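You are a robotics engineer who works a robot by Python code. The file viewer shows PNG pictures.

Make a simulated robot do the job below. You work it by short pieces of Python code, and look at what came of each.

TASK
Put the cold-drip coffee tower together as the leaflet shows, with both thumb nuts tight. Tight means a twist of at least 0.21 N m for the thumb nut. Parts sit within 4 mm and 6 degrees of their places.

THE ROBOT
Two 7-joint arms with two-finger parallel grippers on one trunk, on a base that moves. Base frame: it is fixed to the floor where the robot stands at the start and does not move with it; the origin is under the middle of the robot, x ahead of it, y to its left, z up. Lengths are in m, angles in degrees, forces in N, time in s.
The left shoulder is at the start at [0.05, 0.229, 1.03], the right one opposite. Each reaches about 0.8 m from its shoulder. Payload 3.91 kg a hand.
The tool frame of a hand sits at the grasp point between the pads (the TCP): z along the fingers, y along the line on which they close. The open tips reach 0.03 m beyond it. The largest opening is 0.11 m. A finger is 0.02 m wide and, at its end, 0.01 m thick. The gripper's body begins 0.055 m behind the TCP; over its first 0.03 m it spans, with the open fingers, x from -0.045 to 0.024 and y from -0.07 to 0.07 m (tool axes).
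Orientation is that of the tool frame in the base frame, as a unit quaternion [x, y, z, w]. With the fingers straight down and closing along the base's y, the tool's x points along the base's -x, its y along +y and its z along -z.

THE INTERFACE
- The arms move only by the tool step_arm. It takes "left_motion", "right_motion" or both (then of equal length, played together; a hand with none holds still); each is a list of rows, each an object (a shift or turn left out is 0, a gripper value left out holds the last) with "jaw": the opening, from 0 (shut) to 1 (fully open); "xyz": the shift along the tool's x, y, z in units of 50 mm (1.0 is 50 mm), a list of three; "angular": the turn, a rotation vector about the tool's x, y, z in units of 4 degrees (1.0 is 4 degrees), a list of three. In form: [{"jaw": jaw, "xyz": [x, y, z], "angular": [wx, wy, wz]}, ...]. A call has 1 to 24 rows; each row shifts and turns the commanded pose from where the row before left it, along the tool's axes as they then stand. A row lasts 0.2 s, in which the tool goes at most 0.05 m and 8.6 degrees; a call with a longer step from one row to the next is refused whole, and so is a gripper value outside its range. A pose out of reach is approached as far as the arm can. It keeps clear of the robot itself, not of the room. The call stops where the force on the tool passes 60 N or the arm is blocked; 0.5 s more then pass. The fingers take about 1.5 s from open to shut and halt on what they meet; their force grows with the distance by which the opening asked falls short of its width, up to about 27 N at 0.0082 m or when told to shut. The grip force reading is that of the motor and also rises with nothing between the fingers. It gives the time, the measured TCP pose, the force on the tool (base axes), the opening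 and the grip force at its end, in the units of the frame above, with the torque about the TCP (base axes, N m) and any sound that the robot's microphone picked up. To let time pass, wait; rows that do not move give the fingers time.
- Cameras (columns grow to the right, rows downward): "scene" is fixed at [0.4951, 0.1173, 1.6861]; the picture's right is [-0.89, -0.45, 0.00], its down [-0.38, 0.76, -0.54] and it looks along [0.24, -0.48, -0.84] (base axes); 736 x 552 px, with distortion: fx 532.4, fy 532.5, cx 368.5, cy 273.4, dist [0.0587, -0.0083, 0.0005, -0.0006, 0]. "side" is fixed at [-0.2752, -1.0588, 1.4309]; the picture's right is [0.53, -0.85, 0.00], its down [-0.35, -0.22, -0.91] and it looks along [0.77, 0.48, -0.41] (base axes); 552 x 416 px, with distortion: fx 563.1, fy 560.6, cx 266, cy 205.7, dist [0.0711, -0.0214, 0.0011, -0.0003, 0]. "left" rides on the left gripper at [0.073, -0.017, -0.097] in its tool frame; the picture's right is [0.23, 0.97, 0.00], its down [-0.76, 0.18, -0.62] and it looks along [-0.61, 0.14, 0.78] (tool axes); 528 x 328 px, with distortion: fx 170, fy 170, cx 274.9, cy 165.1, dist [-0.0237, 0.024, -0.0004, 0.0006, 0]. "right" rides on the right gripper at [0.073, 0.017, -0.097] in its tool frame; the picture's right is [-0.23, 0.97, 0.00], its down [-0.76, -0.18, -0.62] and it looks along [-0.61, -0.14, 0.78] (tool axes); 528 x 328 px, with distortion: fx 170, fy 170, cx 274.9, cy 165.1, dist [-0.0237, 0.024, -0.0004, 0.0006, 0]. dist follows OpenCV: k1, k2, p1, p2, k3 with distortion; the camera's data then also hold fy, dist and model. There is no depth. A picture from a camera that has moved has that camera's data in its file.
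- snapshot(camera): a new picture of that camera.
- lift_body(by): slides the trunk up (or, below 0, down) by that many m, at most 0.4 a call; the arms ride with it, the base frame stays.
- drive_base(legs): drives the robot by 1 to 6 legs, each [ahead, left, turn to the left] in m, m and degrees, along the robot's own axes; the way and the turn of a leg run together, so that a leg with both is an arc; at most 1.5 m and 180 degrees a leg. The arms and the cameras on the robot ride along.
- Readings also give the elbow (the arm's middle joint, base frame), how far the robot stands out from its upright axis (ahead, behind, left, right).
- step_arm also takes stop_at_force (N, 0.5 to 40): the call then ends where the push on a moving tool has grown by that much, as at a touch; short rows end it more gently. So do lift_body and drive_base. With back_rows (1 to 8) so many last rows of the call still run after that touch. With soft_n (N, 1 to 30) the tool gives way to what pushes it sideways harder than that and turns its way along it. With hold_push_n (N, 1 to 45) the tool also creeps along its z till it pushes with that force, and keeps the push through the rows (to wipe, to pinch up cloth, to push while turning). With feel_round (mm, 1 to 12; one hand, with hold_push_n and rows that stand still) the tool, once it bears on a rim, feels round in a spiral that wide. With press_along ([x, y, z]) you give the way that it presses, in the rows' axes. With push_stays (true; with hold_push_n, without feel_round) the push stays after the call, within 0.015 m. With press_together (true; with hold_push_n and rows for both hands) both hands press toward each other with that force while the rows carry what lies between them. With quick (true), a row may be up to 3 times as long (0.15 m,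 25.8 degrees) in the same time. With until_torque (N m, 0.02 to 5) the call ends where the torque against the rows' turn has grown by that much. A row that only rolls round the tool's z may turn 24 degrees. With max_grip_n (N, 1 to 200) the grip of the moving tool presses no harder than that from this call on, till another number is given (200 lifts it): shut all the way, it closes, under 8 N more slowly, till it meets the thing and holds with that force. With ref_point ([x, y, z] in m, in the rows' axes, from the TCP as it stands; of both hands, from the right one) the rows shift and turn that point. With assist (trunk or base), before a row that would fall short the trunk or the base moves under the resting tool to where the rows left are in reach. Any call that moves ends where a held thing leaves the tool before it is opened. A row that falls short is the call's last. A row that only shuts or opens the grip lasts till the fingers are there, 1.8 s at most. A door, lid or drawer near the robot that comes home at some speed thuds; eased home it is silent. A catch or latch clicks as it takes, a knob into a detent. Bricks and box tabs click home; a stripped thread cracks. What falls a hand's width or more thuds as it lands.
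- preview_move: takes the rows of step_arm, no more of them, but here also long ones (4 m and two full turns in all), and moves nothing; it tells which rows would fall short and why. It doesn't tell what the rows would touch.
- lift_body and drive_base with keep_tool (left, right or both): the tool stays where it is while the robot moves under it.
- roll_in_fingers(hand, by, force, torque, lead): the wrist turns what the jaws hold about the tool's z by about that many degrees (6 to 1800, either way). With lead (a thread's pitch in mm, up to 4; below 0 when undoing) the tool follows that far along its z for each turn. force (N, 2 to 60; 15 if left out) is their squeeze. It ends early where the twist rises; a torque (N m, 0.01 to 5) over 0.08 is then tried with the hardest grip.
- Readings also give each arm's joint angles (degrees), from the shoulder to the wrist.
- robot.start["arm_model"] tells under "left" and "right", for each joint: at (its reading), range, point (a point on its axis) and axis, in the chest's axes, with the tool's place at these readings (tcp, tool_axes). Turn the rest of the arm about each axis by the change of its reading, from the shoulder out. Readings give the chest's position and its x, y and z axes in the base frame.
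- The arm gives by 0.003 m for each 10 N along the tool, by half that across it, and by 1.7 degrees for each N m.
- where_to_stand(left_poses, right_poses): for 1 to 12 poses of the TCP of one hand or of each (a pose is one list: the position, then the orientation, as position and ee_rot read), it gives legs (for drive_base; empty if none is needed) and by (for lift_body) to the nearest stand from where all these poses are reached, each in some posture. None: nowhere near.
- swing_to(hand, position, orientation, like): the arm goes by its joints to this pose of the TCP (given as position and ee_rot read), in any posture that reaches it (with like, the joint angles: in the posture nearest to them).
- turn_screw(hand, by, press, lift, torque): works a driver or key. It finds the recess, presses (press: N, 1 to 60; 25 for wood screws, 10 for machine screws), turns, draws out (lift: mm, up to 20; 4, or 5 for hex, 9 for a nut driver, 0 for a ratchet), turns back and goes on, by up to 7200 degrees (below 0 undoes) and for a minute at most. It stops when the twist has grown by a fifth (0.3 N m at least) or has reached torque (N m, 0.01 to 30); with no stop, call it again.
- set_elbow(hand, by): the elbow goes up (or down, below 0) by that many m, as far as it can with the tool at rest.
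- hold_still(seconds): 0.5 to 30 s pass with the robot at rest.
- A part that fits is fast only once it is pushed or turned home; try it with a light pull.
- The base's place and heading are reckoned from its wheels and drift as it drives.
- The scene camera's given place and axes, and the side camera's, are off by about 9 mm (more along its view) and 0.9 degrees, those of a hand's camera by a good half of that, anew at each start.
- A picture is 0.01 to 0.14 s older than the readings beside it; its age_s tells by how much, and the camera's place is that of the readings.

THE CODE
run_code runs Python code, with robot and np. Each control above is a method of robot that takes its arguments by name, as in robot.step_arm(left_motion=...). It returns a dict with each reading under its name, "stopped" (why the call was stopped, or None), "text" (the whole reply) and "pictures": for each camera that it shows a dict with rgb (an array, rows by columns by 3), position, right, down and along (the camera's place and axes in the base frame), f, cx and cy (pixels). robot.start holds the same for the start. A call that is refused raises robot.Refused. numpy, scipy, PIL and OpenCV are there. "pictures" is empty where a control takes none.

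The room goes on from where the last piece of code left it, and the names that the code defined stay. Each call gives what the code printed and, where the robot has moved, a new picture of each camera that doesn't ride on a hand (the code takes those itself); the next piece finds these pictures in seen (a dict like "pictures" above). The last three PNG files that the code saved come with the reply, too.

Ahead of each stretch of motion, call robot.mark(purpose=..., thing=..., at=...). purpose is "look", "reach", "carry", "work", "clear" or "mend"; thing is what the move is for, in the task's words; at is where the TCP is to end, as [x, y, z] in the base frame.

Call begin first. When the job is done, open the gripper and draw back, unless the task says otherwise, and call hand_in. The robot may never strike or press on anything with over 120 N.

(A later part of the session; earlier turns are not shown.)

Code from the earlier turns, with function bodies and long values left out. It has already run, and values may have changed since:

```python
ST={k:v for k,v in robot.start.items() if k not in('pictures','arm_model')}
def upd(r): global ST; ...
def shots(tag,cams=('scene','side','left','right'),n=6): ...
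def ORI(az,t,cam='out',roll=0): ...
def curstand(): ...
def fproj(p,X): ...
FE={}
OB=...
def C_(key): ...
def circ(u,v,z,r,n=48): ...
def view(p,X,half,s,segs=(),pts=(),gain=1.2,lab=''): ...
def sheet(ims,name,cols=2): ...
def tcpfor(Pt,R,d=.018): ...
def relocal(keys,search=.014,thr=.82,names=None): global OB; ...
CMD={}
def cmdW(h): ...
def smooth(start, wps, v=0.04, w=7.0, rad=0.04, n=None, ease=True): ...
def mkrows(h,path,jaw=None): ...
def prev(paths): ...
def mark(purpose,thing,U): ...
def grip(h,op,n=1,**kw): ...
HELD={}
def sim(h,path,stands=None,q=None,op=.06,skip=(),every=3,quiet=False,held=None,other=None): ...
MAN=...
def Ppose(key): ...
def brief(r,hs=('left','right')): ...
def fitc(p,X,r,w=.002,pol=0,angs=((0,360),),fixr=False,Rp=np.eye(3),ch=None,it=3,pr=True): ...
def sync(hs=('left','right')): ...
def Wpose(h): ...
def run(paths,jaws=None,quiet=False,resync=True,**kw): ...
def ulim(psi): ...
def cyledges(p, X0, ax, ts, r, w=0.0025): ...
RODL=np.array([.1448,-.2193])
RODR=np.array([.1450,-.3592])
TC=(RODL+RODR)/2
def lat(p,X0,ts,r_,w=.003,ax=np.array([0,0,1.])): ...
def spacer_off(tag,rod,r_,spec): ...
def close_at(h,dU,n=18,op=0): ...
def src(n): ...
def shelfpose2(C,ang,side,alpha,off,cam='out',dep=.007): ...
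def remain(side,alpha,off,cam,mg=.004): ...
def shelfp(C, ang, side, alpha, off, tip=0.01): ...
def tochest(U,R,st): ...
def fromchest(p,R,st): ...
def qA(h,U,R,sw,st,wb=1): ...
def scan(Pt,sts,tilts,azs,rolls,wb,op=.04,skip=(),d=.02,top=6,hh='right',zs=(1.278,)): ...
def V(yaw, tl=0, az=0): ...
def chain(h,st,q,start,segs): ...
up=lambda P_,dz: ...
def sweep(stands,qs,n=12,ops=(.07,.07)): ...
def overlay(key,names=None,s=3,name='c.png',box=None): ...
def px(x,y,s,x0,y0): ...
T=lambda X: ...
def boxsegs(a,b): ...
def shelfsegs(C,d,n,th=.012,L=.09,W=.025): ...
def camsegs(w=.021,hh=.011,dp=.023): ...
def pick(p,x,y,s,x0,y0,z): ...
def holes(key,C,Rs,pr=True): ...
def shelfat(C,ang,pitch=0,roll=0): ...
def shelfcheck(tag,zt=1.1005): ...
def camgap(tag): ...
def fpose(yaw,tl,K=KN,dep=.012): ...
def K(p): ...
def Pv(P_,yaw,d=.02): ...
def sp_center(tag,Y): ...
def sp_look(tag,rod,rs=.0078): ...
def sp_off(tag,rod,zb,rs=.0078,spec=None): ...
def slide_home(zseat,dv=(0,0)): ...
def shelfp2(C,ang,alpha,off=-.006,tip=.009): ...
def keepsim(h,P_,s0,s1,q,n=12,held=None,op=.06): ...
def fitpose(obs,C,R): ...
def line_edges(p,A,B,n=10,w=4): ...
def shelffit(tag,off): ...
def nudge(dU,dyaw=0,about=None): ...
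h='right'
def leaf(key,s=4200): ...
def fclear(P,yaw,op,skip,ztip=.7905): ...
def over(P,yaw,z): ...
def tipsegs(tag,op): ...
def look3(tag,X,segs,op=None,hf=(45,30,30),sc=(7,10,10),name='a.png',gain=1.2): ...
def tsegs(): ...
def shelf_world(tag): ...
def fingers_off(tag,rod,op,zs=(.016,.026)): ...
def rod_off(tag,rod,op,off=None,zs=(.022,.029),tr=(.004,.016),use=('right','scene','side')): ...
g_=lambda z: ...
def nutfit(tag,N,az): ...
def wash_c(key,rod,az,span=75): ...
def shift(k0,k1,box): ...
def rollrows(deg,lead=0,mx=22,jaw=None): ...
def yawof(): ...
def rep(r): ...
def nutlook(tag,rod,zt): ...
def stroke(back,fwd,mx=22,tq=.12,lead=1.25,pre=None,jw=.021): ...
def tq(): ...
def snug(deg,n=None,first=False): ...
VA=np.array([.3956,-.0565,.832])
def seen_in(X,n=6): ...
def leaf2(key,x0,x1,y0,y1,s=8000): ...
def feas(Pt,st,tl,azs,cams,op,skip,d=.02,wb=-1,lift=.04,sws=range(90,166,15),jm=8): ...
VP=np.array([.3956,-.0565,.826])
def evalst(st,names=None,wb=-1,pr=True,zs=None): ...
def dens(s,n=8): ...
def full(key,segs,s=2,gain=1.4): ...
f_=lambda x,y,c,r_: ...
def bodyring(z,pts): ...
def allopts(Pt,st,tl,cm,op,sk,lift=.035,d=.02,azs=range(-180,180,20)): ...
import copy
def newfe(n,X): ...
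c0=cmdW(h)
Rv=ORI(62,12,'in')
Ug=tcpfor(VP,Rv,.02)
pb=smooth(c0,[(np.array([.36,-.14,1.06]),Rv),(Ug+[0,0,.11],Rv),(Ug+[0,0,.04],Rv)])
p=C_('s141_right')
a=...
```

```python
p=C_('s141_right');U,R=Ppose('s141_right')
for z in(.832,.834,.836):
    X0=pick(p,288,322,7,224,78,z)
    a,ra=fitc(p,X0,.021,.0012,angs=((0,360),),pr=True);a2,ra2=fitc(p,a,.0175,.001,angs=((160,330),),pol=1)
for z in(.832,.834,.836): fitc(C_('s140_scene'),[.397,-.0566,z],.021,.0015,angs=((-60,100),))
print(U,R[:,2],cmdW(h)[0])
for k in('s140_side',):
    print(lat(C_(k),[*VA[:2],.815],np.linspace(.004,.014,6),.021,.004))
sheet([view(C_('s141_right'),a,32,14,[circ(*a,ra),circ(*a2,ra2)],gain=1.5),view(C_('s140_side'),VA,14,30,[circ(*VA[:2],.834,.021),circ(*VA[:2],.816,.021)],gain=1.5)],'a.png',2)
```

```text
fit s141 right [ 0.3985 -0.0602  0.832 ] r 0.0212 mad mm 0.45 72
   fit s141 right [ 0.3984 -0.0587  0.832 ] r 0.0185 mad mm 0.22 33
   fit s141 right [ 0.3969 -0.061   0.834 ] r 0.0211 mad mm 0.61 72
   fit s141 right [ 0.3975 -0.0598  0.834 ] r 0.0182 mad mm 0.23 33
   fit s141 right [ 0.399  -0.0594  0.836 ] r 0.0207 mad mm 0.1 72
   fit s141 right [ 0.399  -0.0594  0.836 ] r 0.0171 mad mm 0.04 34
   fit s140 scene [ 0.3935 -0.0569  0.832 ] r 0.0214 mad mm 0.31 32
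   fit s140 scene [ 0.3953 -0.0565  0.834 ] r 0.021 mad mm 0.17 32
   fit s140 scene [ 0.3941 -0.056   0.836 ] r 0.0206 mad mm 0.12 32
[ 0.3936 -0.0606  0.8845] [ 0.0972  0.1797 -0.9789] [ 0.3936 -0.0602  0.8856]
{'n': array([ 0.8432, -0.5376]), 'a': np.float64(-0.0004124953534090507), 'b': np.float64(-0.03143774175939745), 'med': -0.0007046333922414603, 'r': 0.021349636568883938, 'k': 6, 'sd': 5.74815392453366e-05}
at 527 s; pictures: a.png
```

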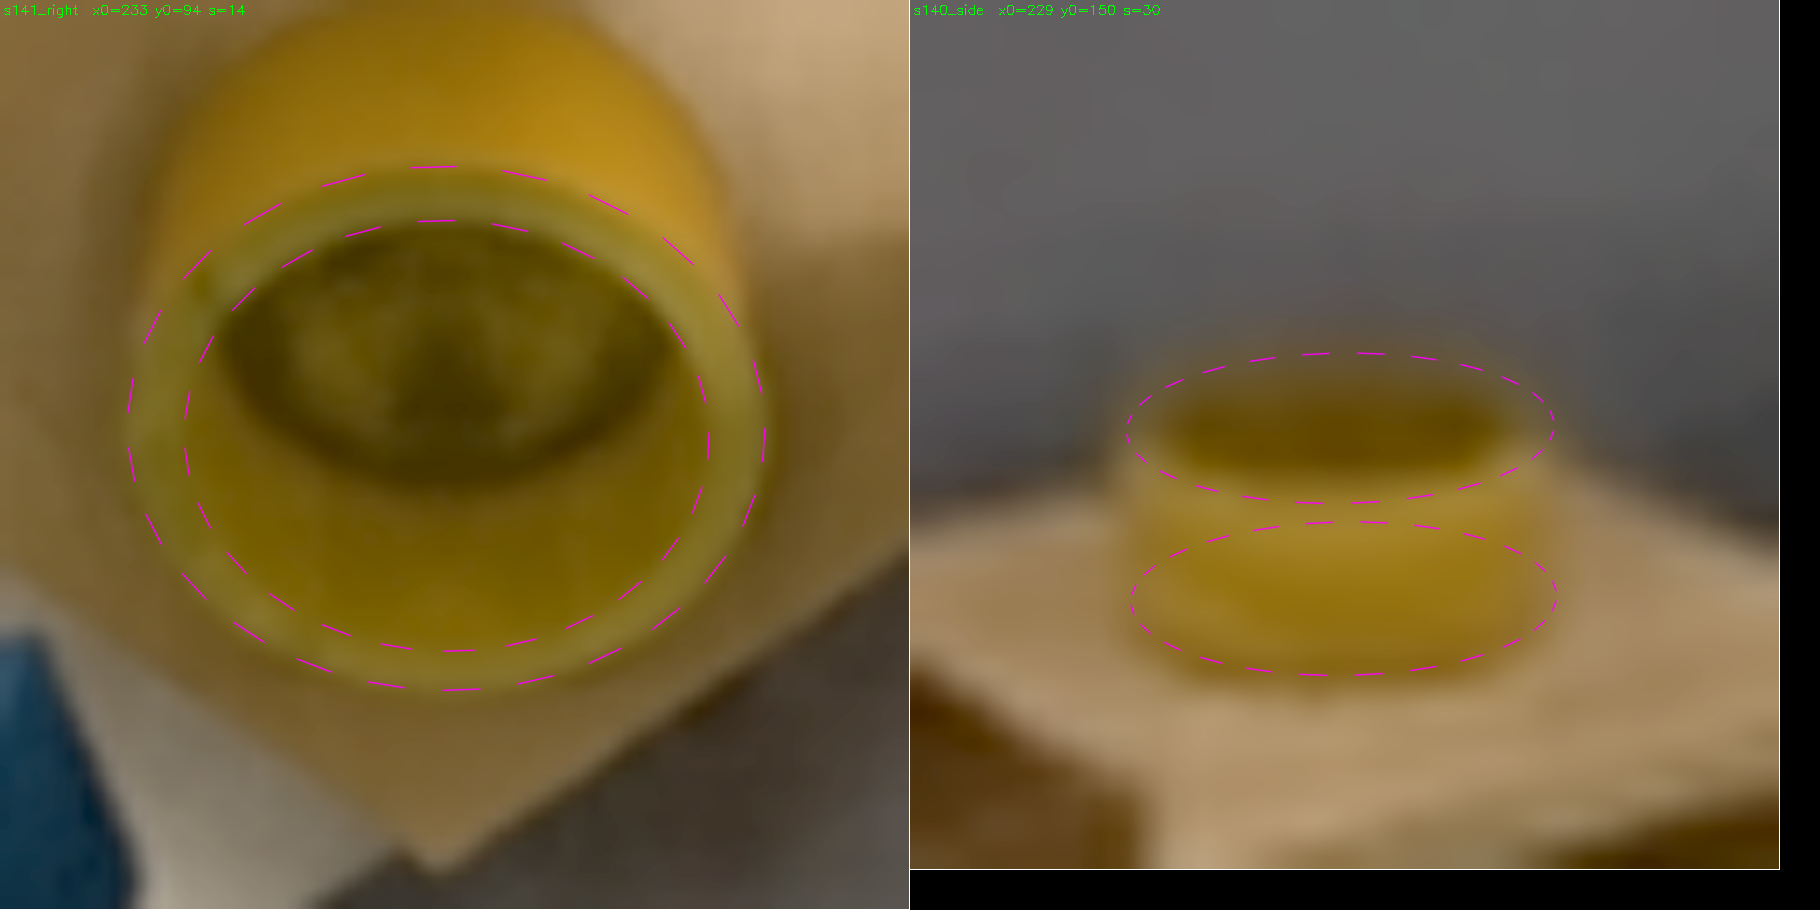

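```python
P_=np.array([.3992,-.059,.829]);D=P_-.023*R[:,2]-U;c0=cmdW(h);T_=(c0[0]+D,c0[1]);print(D)
pa=smooth(c0,[up(T_,.022),T_],v=.014,rad=.005)
r=run({h:pa},resync=False)
shots('s142',n=8);p=C_('s142_right');U,R=Ppose('s142_right')
for z in(.834,.8355,.837):
    X0=U+R[:,2]*.023;X0[2]=z
    a,ra=fitc(p,X0,.0208,.002,pr=True);a2,ra2=fitc(p,a,.0172,.001,angs=((160,330),),pol=1);print('   tool',(R.T@(a-[0,0,.0065]-U)*1e3).round(2))
look3('s142',VA,[circ(*a,.0208),circ(*a,.0172),circ(*a[:2],.816,.021)],.056,hf=(50,30,25),sc=(6,10,12))
```

```text
[ 0.0033 -0.0026 -0.033 ]
right at [ 0.3975 -0.062   0.853 ] track err mm [0.5 0.8 0.4] deg [-0.11 -0.04  0.03]
t 528.7 stopped: None
  right F [ 0.2 -0.4  1. ] M [-0.01  0.01 -0.02] w 0.0562 g 0.1 q [  69   59 -108   56  102  -42    4] sw 119
   fit s142 right [ 0.3995 -0.0567  0.834 ] r 0.0211 mad mm 0.13 72
   fit s142 right [ 0.3997 -0.0566  0.834 ] r 0.0176 mad mm 0.05 34
   tool [-0.25  0.72 26.11]
   fit s142 right [ 0.3986 -0.0578  0.8355] r 0.0208 mad mm 0.13 72
   fit s142 right [ 0.3987 -0.0577  0.8355] r 0.0173 mad mm 0.05 34
   tool [ 0.86  1.02 24.35]
   fit s142 right [ 0.4011 -0.0563  0.837 ] r 0.0209 mad mm 0.62 72
   fit s142 right [ 0.3988 -0.0608  0.837 ] r 0.015 mad mm 0.07 32
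   tool [-1.92 -0.49 23.4 ]
at 529 s; pictures: scene, side, a.png
```

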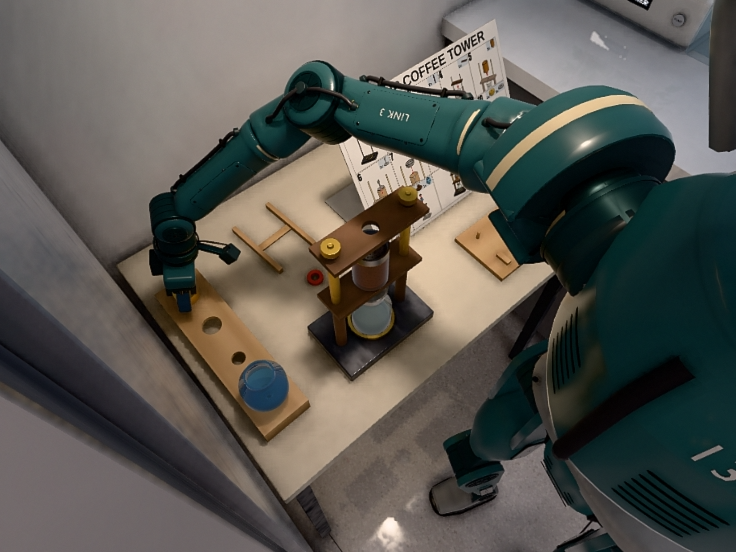

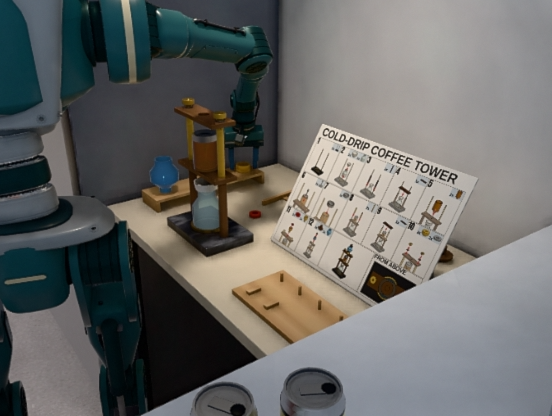

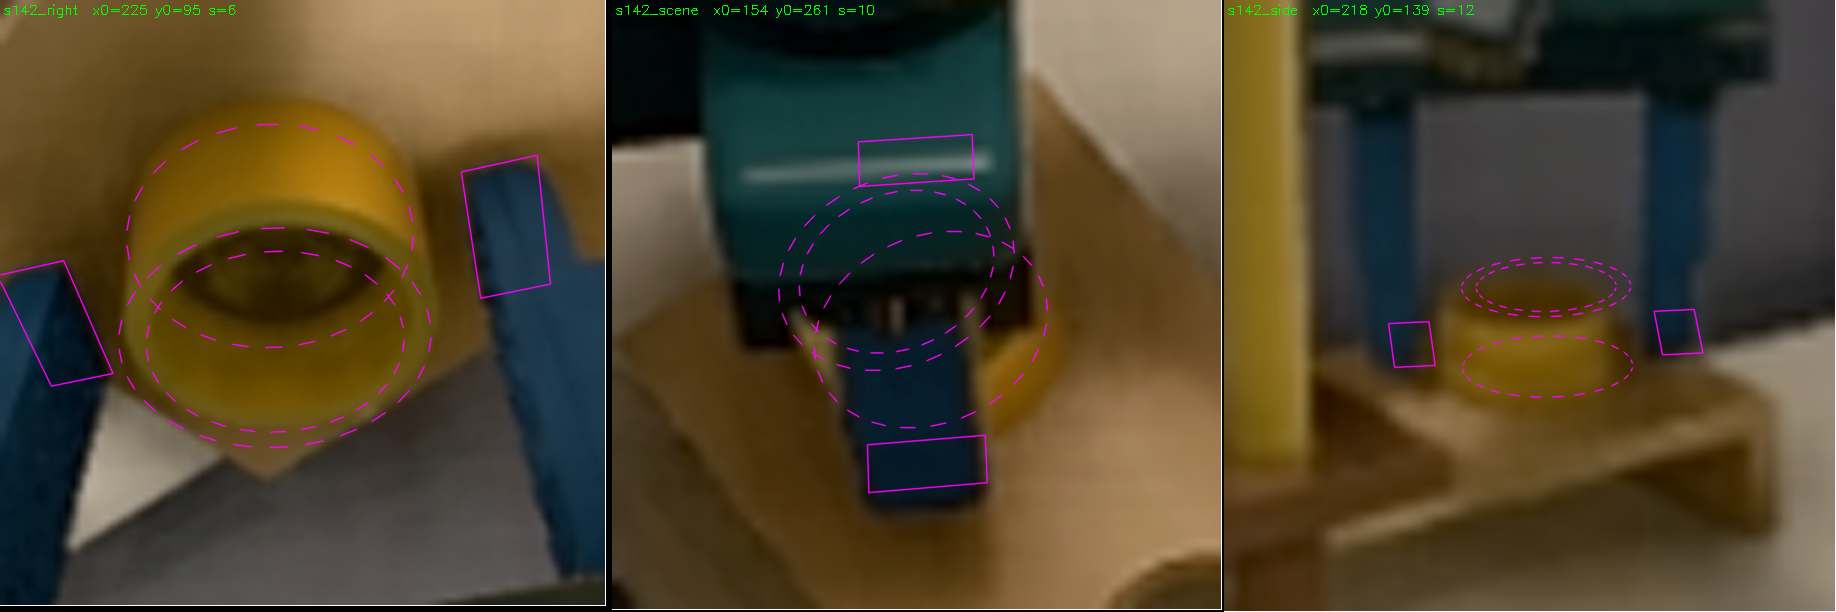

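```python
p_,R_=cmdW(h);dU=R_[:,1]*.001+R_[:,0]*.0007;dU[2]=-.001
rows,stt=mkrows(h,[(p_+dU,R_)]);r=upd(robot.step_arm(right_motion=rows+[{'jaw':0}]));CMD[h]=stt[-1];brief(r,(h,))
shots('s143',('right',),n=8);p=C_('s143_right');U,R=Ppose('s143_right')
X0=np.array([.3986,-.0578,.8355])
for z in(.8345,.8355):
    a,ra=fitc(p,[*X0[:2],z],.0208,.0015,angs=((20,105),(195,285)));a2,ra2=fitc(p,a,.0172,.001,angs=((180,310),),pol=1)
assert .037<ST['right_gripper_width']<.044
HELD[h]=(R.T@(a-U),R.copy());print(HELD[h][0])
c0=cmdW(h)
mark('carry','valve',np.array([*TC[:2],1.115]))
r=run({h:[up(c0,z) for z in(.003,.008,.014,.022,.032,.044,.056,.066,.07)]},resync=False)
shots('s144',n=10);U,R=Ppose('s144_right');X=U+R@HELD[h][0];print(X)
look3('s144',X-[0,0,.025],[circ(*X,.0208),circ(*(X-[0,0,.0195]),.0208),circ(*(X-[0,0,.03]),.012)],ST['right_gripper_width'],hf=(50,30,20),sc=(6,10,15),gain=1.5)
```

```text
t 529.8 stopped: None
  right F [0.3 0.6 0.3] M [ 0.04 -0.02  0.01] w 0.0413 g 26.7 q [  69   59 -108   56  102  -42    4] sw 119
   fit s143 right [ 0.3988 -0.0559  0.8345] r 0.021 mad mm 0.14 35
   fit s143 right [ 0.3981 -0.0566  0.8345] r 0.0168 mad mm 0.11 26
   fit s143 right [ 0.3981 -0.0567  0.8355] r 0.0208 mad mm 0.14 35
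   fit s143 right [ 0.3974 -0.0573  0.8355] r 0.0166 mad mm 0.11 26
[-0.0016 -0.0002  0.0172]
right at [ 0.3982 -0.0638  0.9211] track err mm [ 2.5 -0.9 -0.5] deg [-0.09 -0.12 -0.21]
t 533.1 stopped: stopped in row 9 (right hand): the held thing left the tool; the commanded pose is now the measured one
  right F [-0.3 -1.1 -0.4] M [-0.03 -0.    0.02] w 0.0 g 18.3 q [  81   66 -111   67   96  -49   10] sw 113
  > stopped in row 9 (right hand): the held thing left the tool; the commanded pose is now the measured one
[ 0.4009 -0.0593  0.9046]
at 533 s; pictures: scene, side, a.png
```

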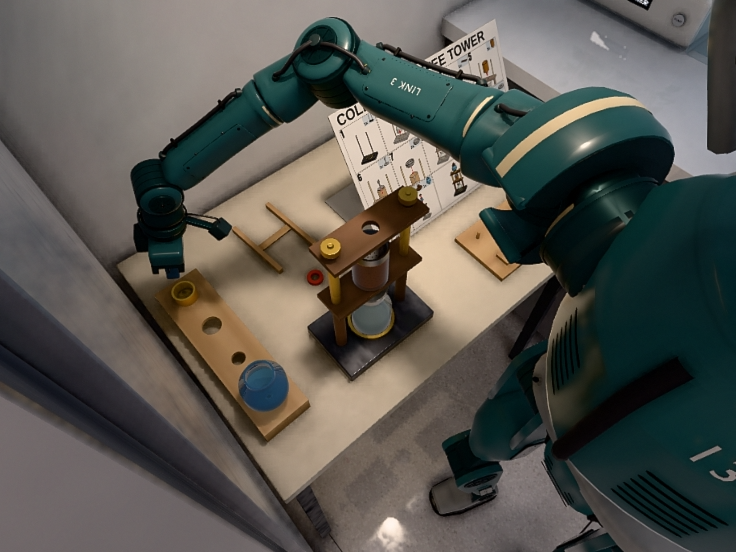

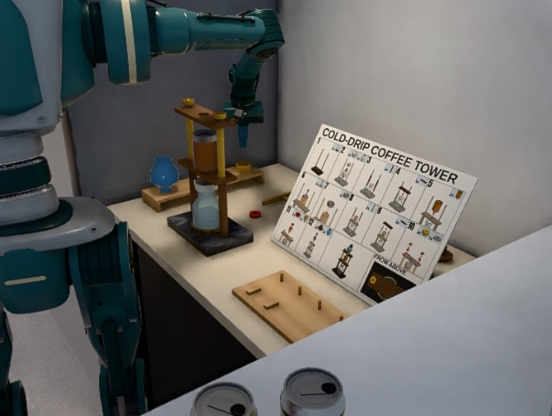

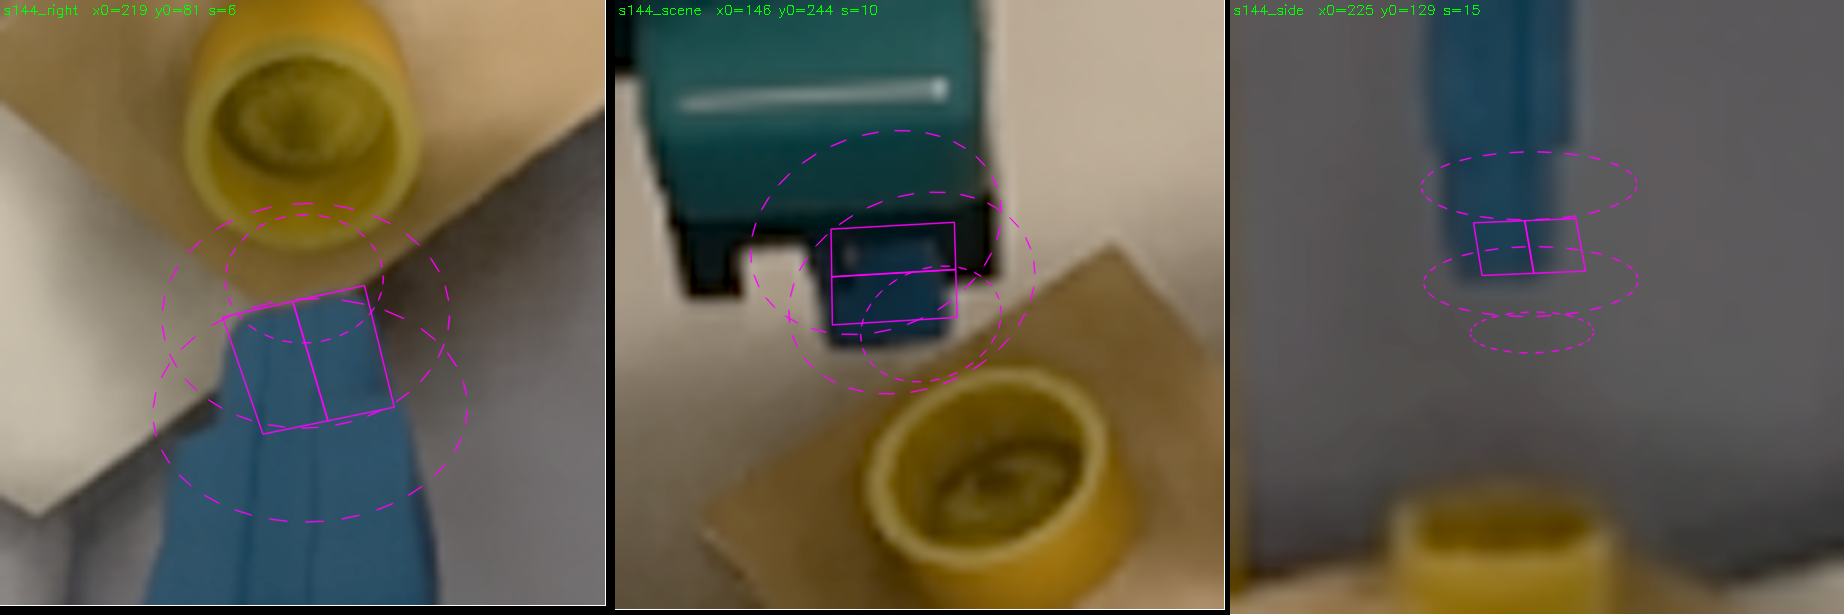

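```python
print(r['text'])
sg=[circ(.3953,-.0565,.834,.0208),circ(.3953,-.0565,.8145,.0208)]
ims=[view(C_(k),VA-[0,0,.01],hf,sc,sg,gain=1.5) for k,hf,sc in(('s140_scene',24,13),('s140_side',16,19),('s141_right',44,7),('s144_scene',24,13),('s144_side',16,19),('s144_right',44,7))]
sheet(ims,'a.png',3)
sheet([view(C_('s143_right'),np.array([.3981,-.0567,.83]),48,9,[],gain=1.5),view(C_('s144_right'),np.array([.3981,-.0567,.83]),34,13,[],gain=1.5)],'b.png',2)
```

```text
time_s: 533.1
left_position: [0.1831, 0.2205, 0.8867]
left_ee_rot: [0.943, 0.317, 0.099, -0.033]
left_force: [0.4, 0.1, 0.2]
left_ft_torque: [-0.04, 0.04, 0.03]
left_gripper_width: 0.0721
left_gripper_force: 0.0
left_joint angles: [66.9, 92.6, -123.7, 133.6, -148.6, 44.3, 55.9]
left_elbow: [-0.0739, 0.2238, 1.268]
right_position: [1.0147, -0.1803, 0.9208]
right_ee_rot: [-0.328, 0.939, 0.033, 0.098]
right_force: [-0.7, -0.9, -0.4]
right_ft_torque: [-0.03, 0.01, 0.02]
right_gripper_width: 0.0
right_gripper_force: 18.3
right_joint angles: [80.6, 66.1, -111.0, 67.3, 96.1, -49.4, 9.6]
right_elbow: [0.789, -0.3856, 1.2521]
right joints allow a turn about the tool's z of: [160.0, -180.0]
trunk travel left (down, up): [-0.5, 0.003]
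robot x, y, heading: [0.2931, -0.18, 47.0]
stands out: [0.526, 0.295, 0.603, 0.589]
chest position: [0.289, -0.1797, 1.2801]
chest axes: [[0.6801, 0.7331, 0.0], [-0.7331, 0.6801, 0.0], [0.0, 0.0, 1.0]]
stops so far: 2
stopped in row 9 (right hand): the held thing left the tool; the commanded pose is now the measured one
at 533 s; pictures: a.png, b.png
```

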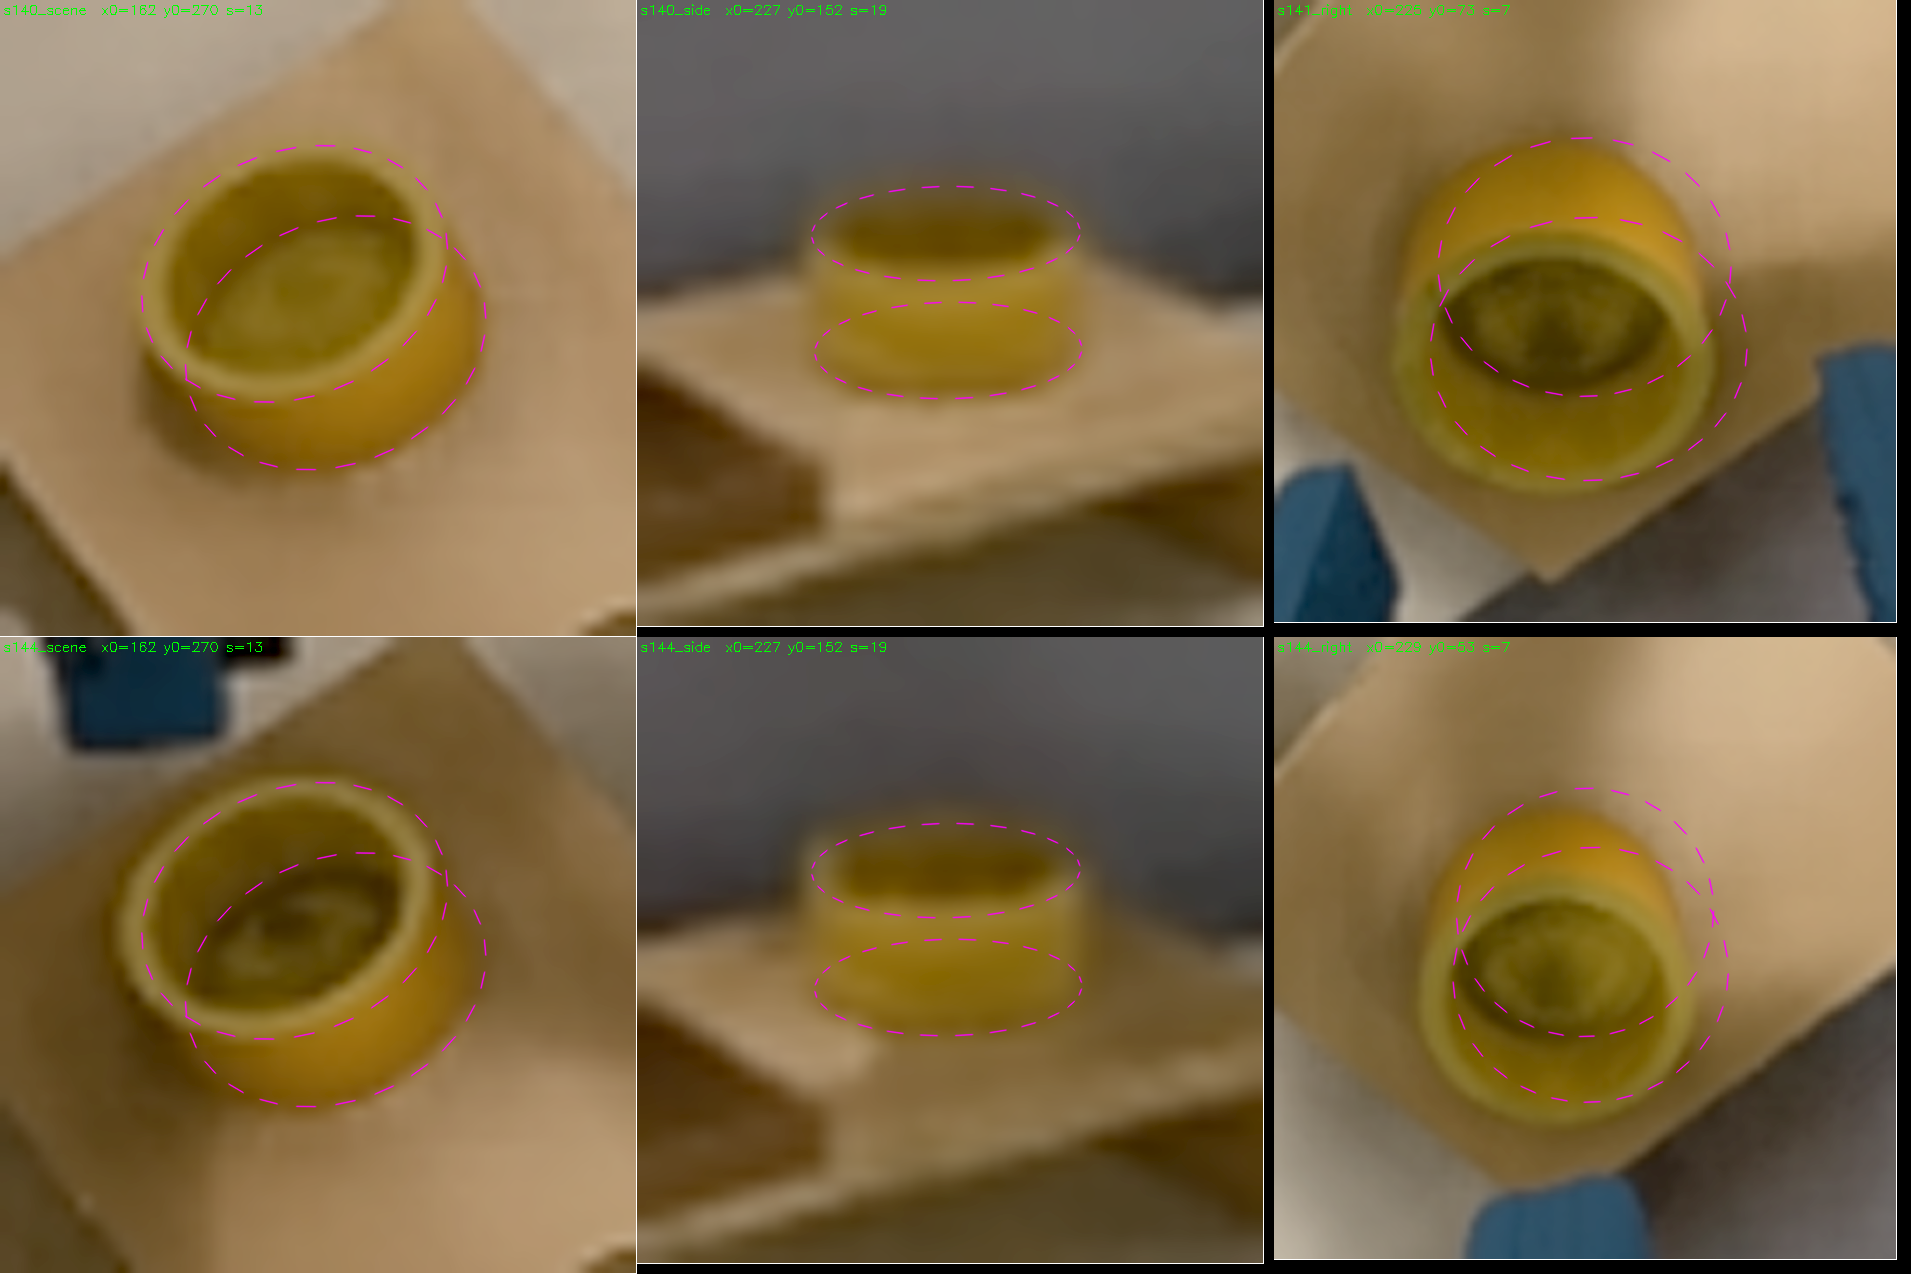

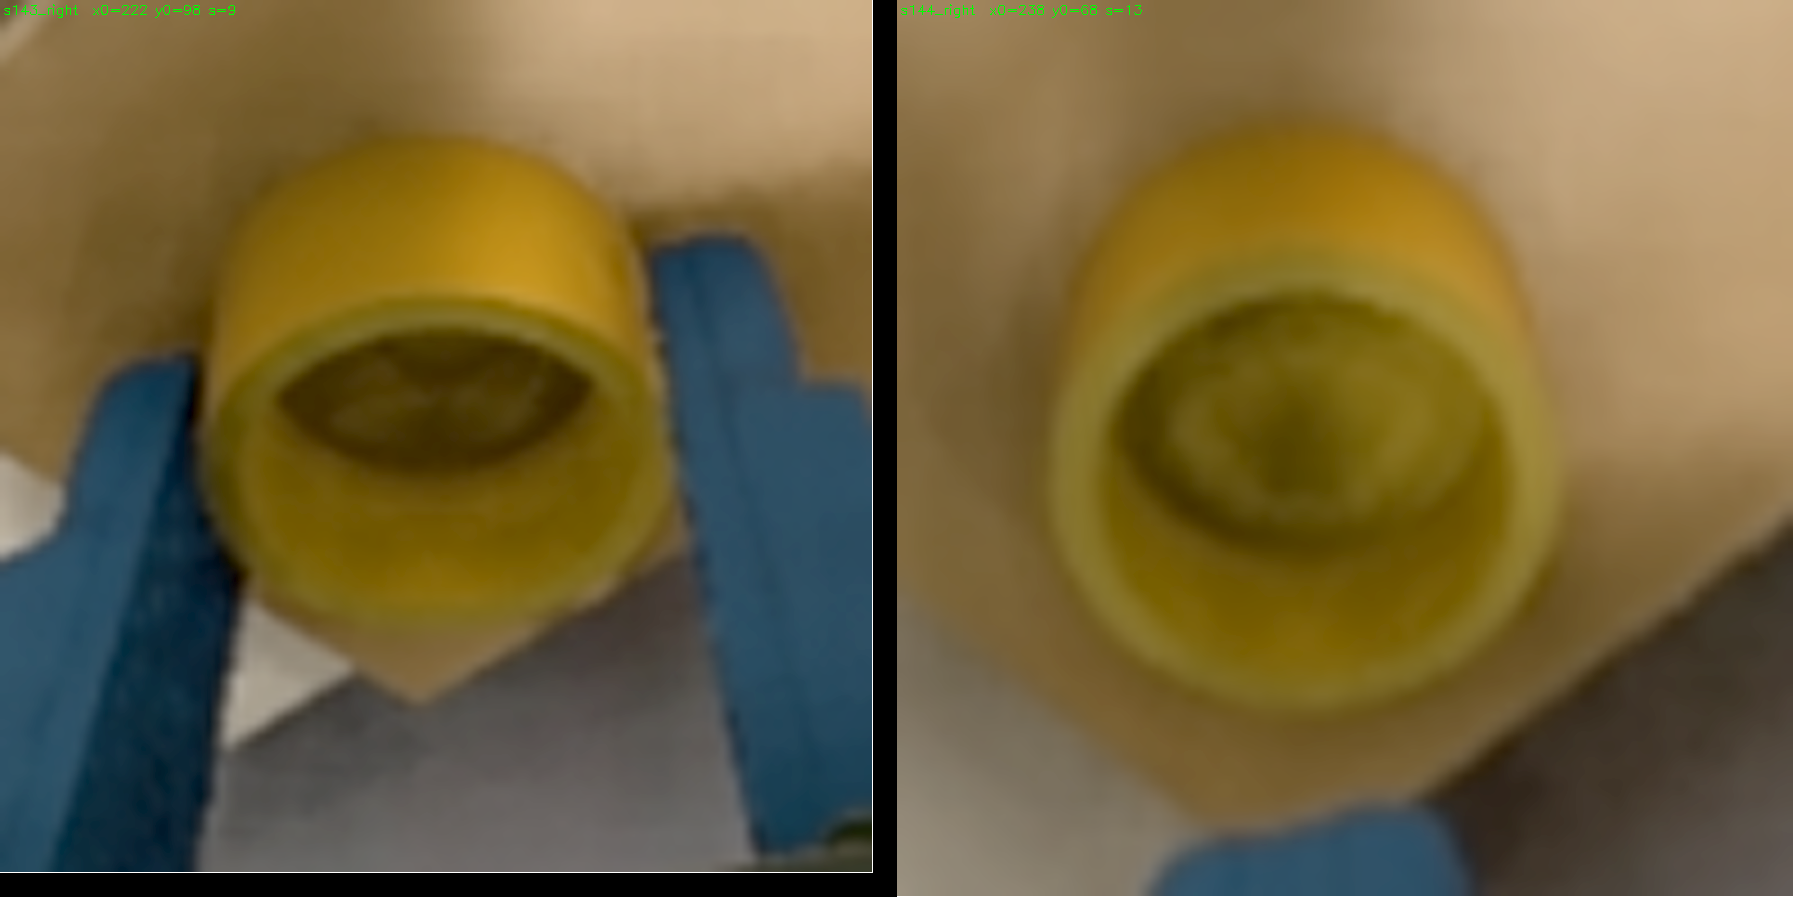

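```python
sync((h,));p=C_('s144_right');U,R=Ppose('s144_right')
a,ra=fitc(p,pick(p,1304-897,478,13,238,68,.8355),.0208,.0015);a2,_=fitc(p,a,.0172,.001,angs=((160,330),),pol=1)
b,rb=fitc(C_('s144_scene'),[.3953,-.0545,.834],.021,.002,angs=((-60,120),))
P_=np.array([a[0],a[1],.8275]);c0=cmdW(h);T_=(P_-.0225*R[:,2],c0[1]);print(T_[0]-U)
mark('mend','valve',T_[0])
pa=smooth(c0,[up(T_,.04),T_],v=.016,rad=.005)
grip(h,.056)
r=run({h:pa},resync=False)
shots('s145',n=8);p=C_('s145_right');U,R=Ppose('s145_right')
for z in(.8345,.8355):
    a,ra=fitc(p,[*P_[:2],z],.0208,.0025,pr=True);a2,ra2=fitc(p,a,.0172,.001,angs=((160,330),),pol=1);print('   tool',(R.T@(a-[0,0,.008]-U)*1e3).round(2))
look3('s145',VA,[circ(*a,.0208),circ(*a,.0172),circ(*a[:2],.816,.021)],.056,hf=(50,30,25),sc=(6,10,12))
```

```text
fit s144 right [ 0.4012 -0.0577  0.8355] r 0.0207 mad mm 0.11 72
   fit s144 right [ 0.401  -0.0578  0.8355] r 0.0171 mad mm 0.07 34
   fit s144 scene [ 0.3973 -0.0548  0.834 ] r 0.021 mad mm 0.08 36
[ 0.0006  0.0019 -0.0716]
t 534.0 stopped: None
  right F [ 0.8 -0.2 -0.3] M [0.05 0.01 0.01] w 0.0555 g 0.2 q [  81   66 -111   67   96  -49   10] sw 113
right at [ 0.3979 -0.0602  0.8511] track err mm [-1.   1.6  1.6] deg [-0.11  0.08  0.21]
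t 535.7 stopped: None
  right F [ 0.2 -0.   0.5] M [0.01 0.   0.01] w 0.0555 g 0.1 q [  69   58 -108   55  102  -42    4] sw 119
   fit s145 right [ 0.4009 -0.0556  0.8345] r 0.0211 mad mm 0.19 72
   fit s145 right [ 0.4005 -0.0558  0.8345] r 0.0173 mad mm 0.06 34
   tool [-0.33 -0.41 25.18]
   fit s145 right [ 0.4002 -0.0564  0.8355] r 0.0209 mad mm 0.19 72
   fit s145 right [ 0.3999 -0.0566  0.8355] r 0.0171 mad mm 0.06 34
   tool [ 0.43 -0.19 24.  ]
at 536 s; pictures: scene, side, a.png
```

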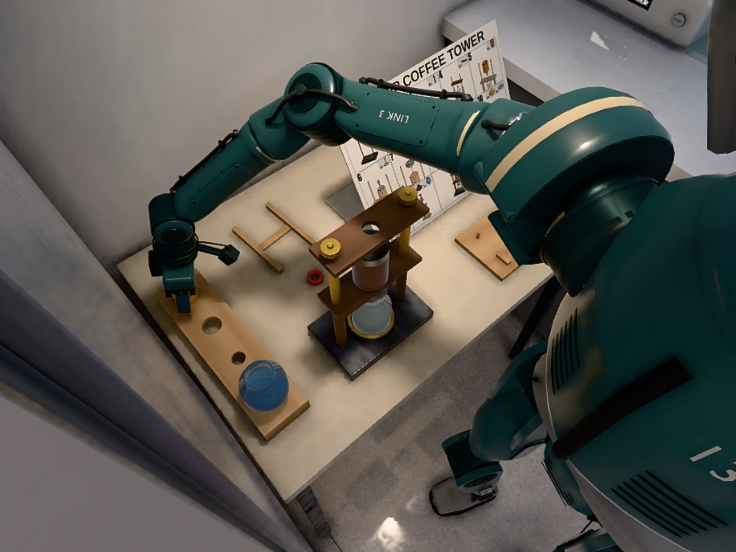

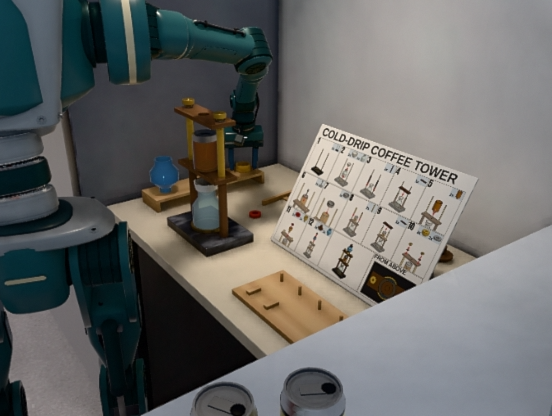

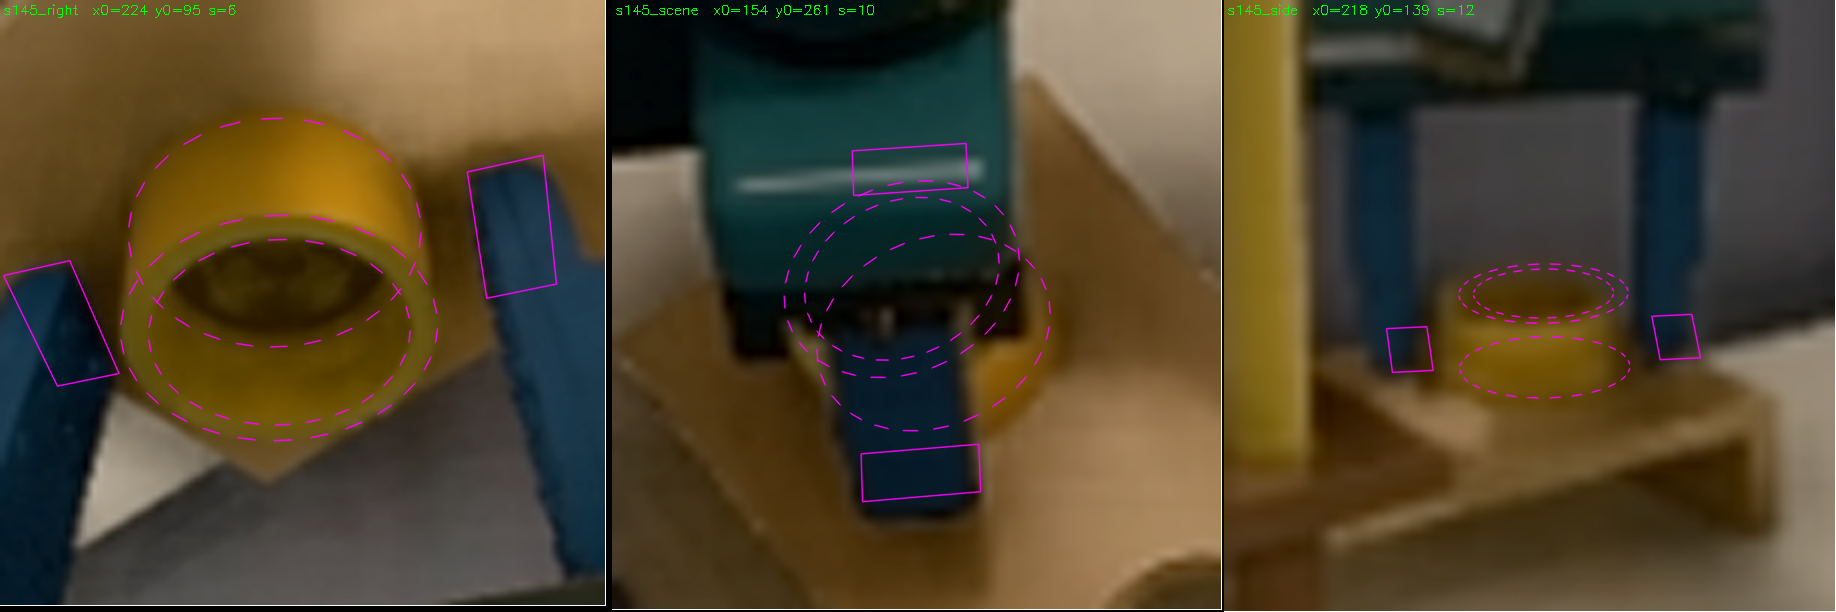

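```python
p_,R_=cmdW(h);dU=np.array([0,0,-.0018])
rows,stt=mkrows(h,[(p_+dU,R_)]);r=upd(robot.step_arm(right_motion=rows+[{'jaw':0}]));CMD[h]=stt[-1];brief(r,(h,))
def valvefit(tag,X0):
    p=C_(tag+'_right');U,R=Ppose(tag+'_right');X0=U+R@X0
    a,ra=fitc(p,X0,.0208,.002,angs=((20,105),(195,285)),pr=False);o=R.T@(a-U);print(tag,'rim in tool',(o*1e3).round(2),'r',round(ra*1e3,2));return o
shots('s146',('right',),n=6);U,R=Ppose('s146_right');o=valvefit('s146',R.T@(np.array([.4002,-.0564,.8355])-U))
assert .037<ST['right_gripper_width']<.044
HELD[h]=(o,R.copy());c0=cmdW(h)
mark('carry','valve',np.array([*TC[:2],1.115]))
r=run({h:[up(c0,z) for z in(.002,.006,.011,.017,.022,.025)]},resync=False)
shots('s147',n=8);valvefit('s147',o);U,R=Ppose('s147_right');X=U+R@o
look3('s147',X-[0,0,.02],[circ(*X,.0208),circ(*(X-[0,0,.0195]),.0208),circ(*(X-[0,0,.03]),.012)],ST['right_gripper_width'],hf=(50,30,20),sc=(6,10,15),gain=1.5)
```

```text
t 536.9 stopped: None
  right F [ 0.3 -0.3 -0.4] M [0.03 0.01 0.  ] w 0.0414 g 26.8 q [  68   58 -108   55  102  -42    4] sw 119
s146 rim in tool [-1.    0.3  12.84] r 20.67
right at [ 0.3981 -0.0624  0.8743] track err mm [-0.8 -0.6  1.6] deg [-0.08  0.2   0.14]
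t 538.4 stopped: None
  right F [-0.  -0.4 -1.3] M [-0.    0.01  0.01] w 0.0414 g 26.8 q [  72   61 -108   60   99  -44    6] sw 117
s147 rim in tool [-0.78  0.26 12.79] r 20.47
at 538 s; pictures: scene, side, a.png
```

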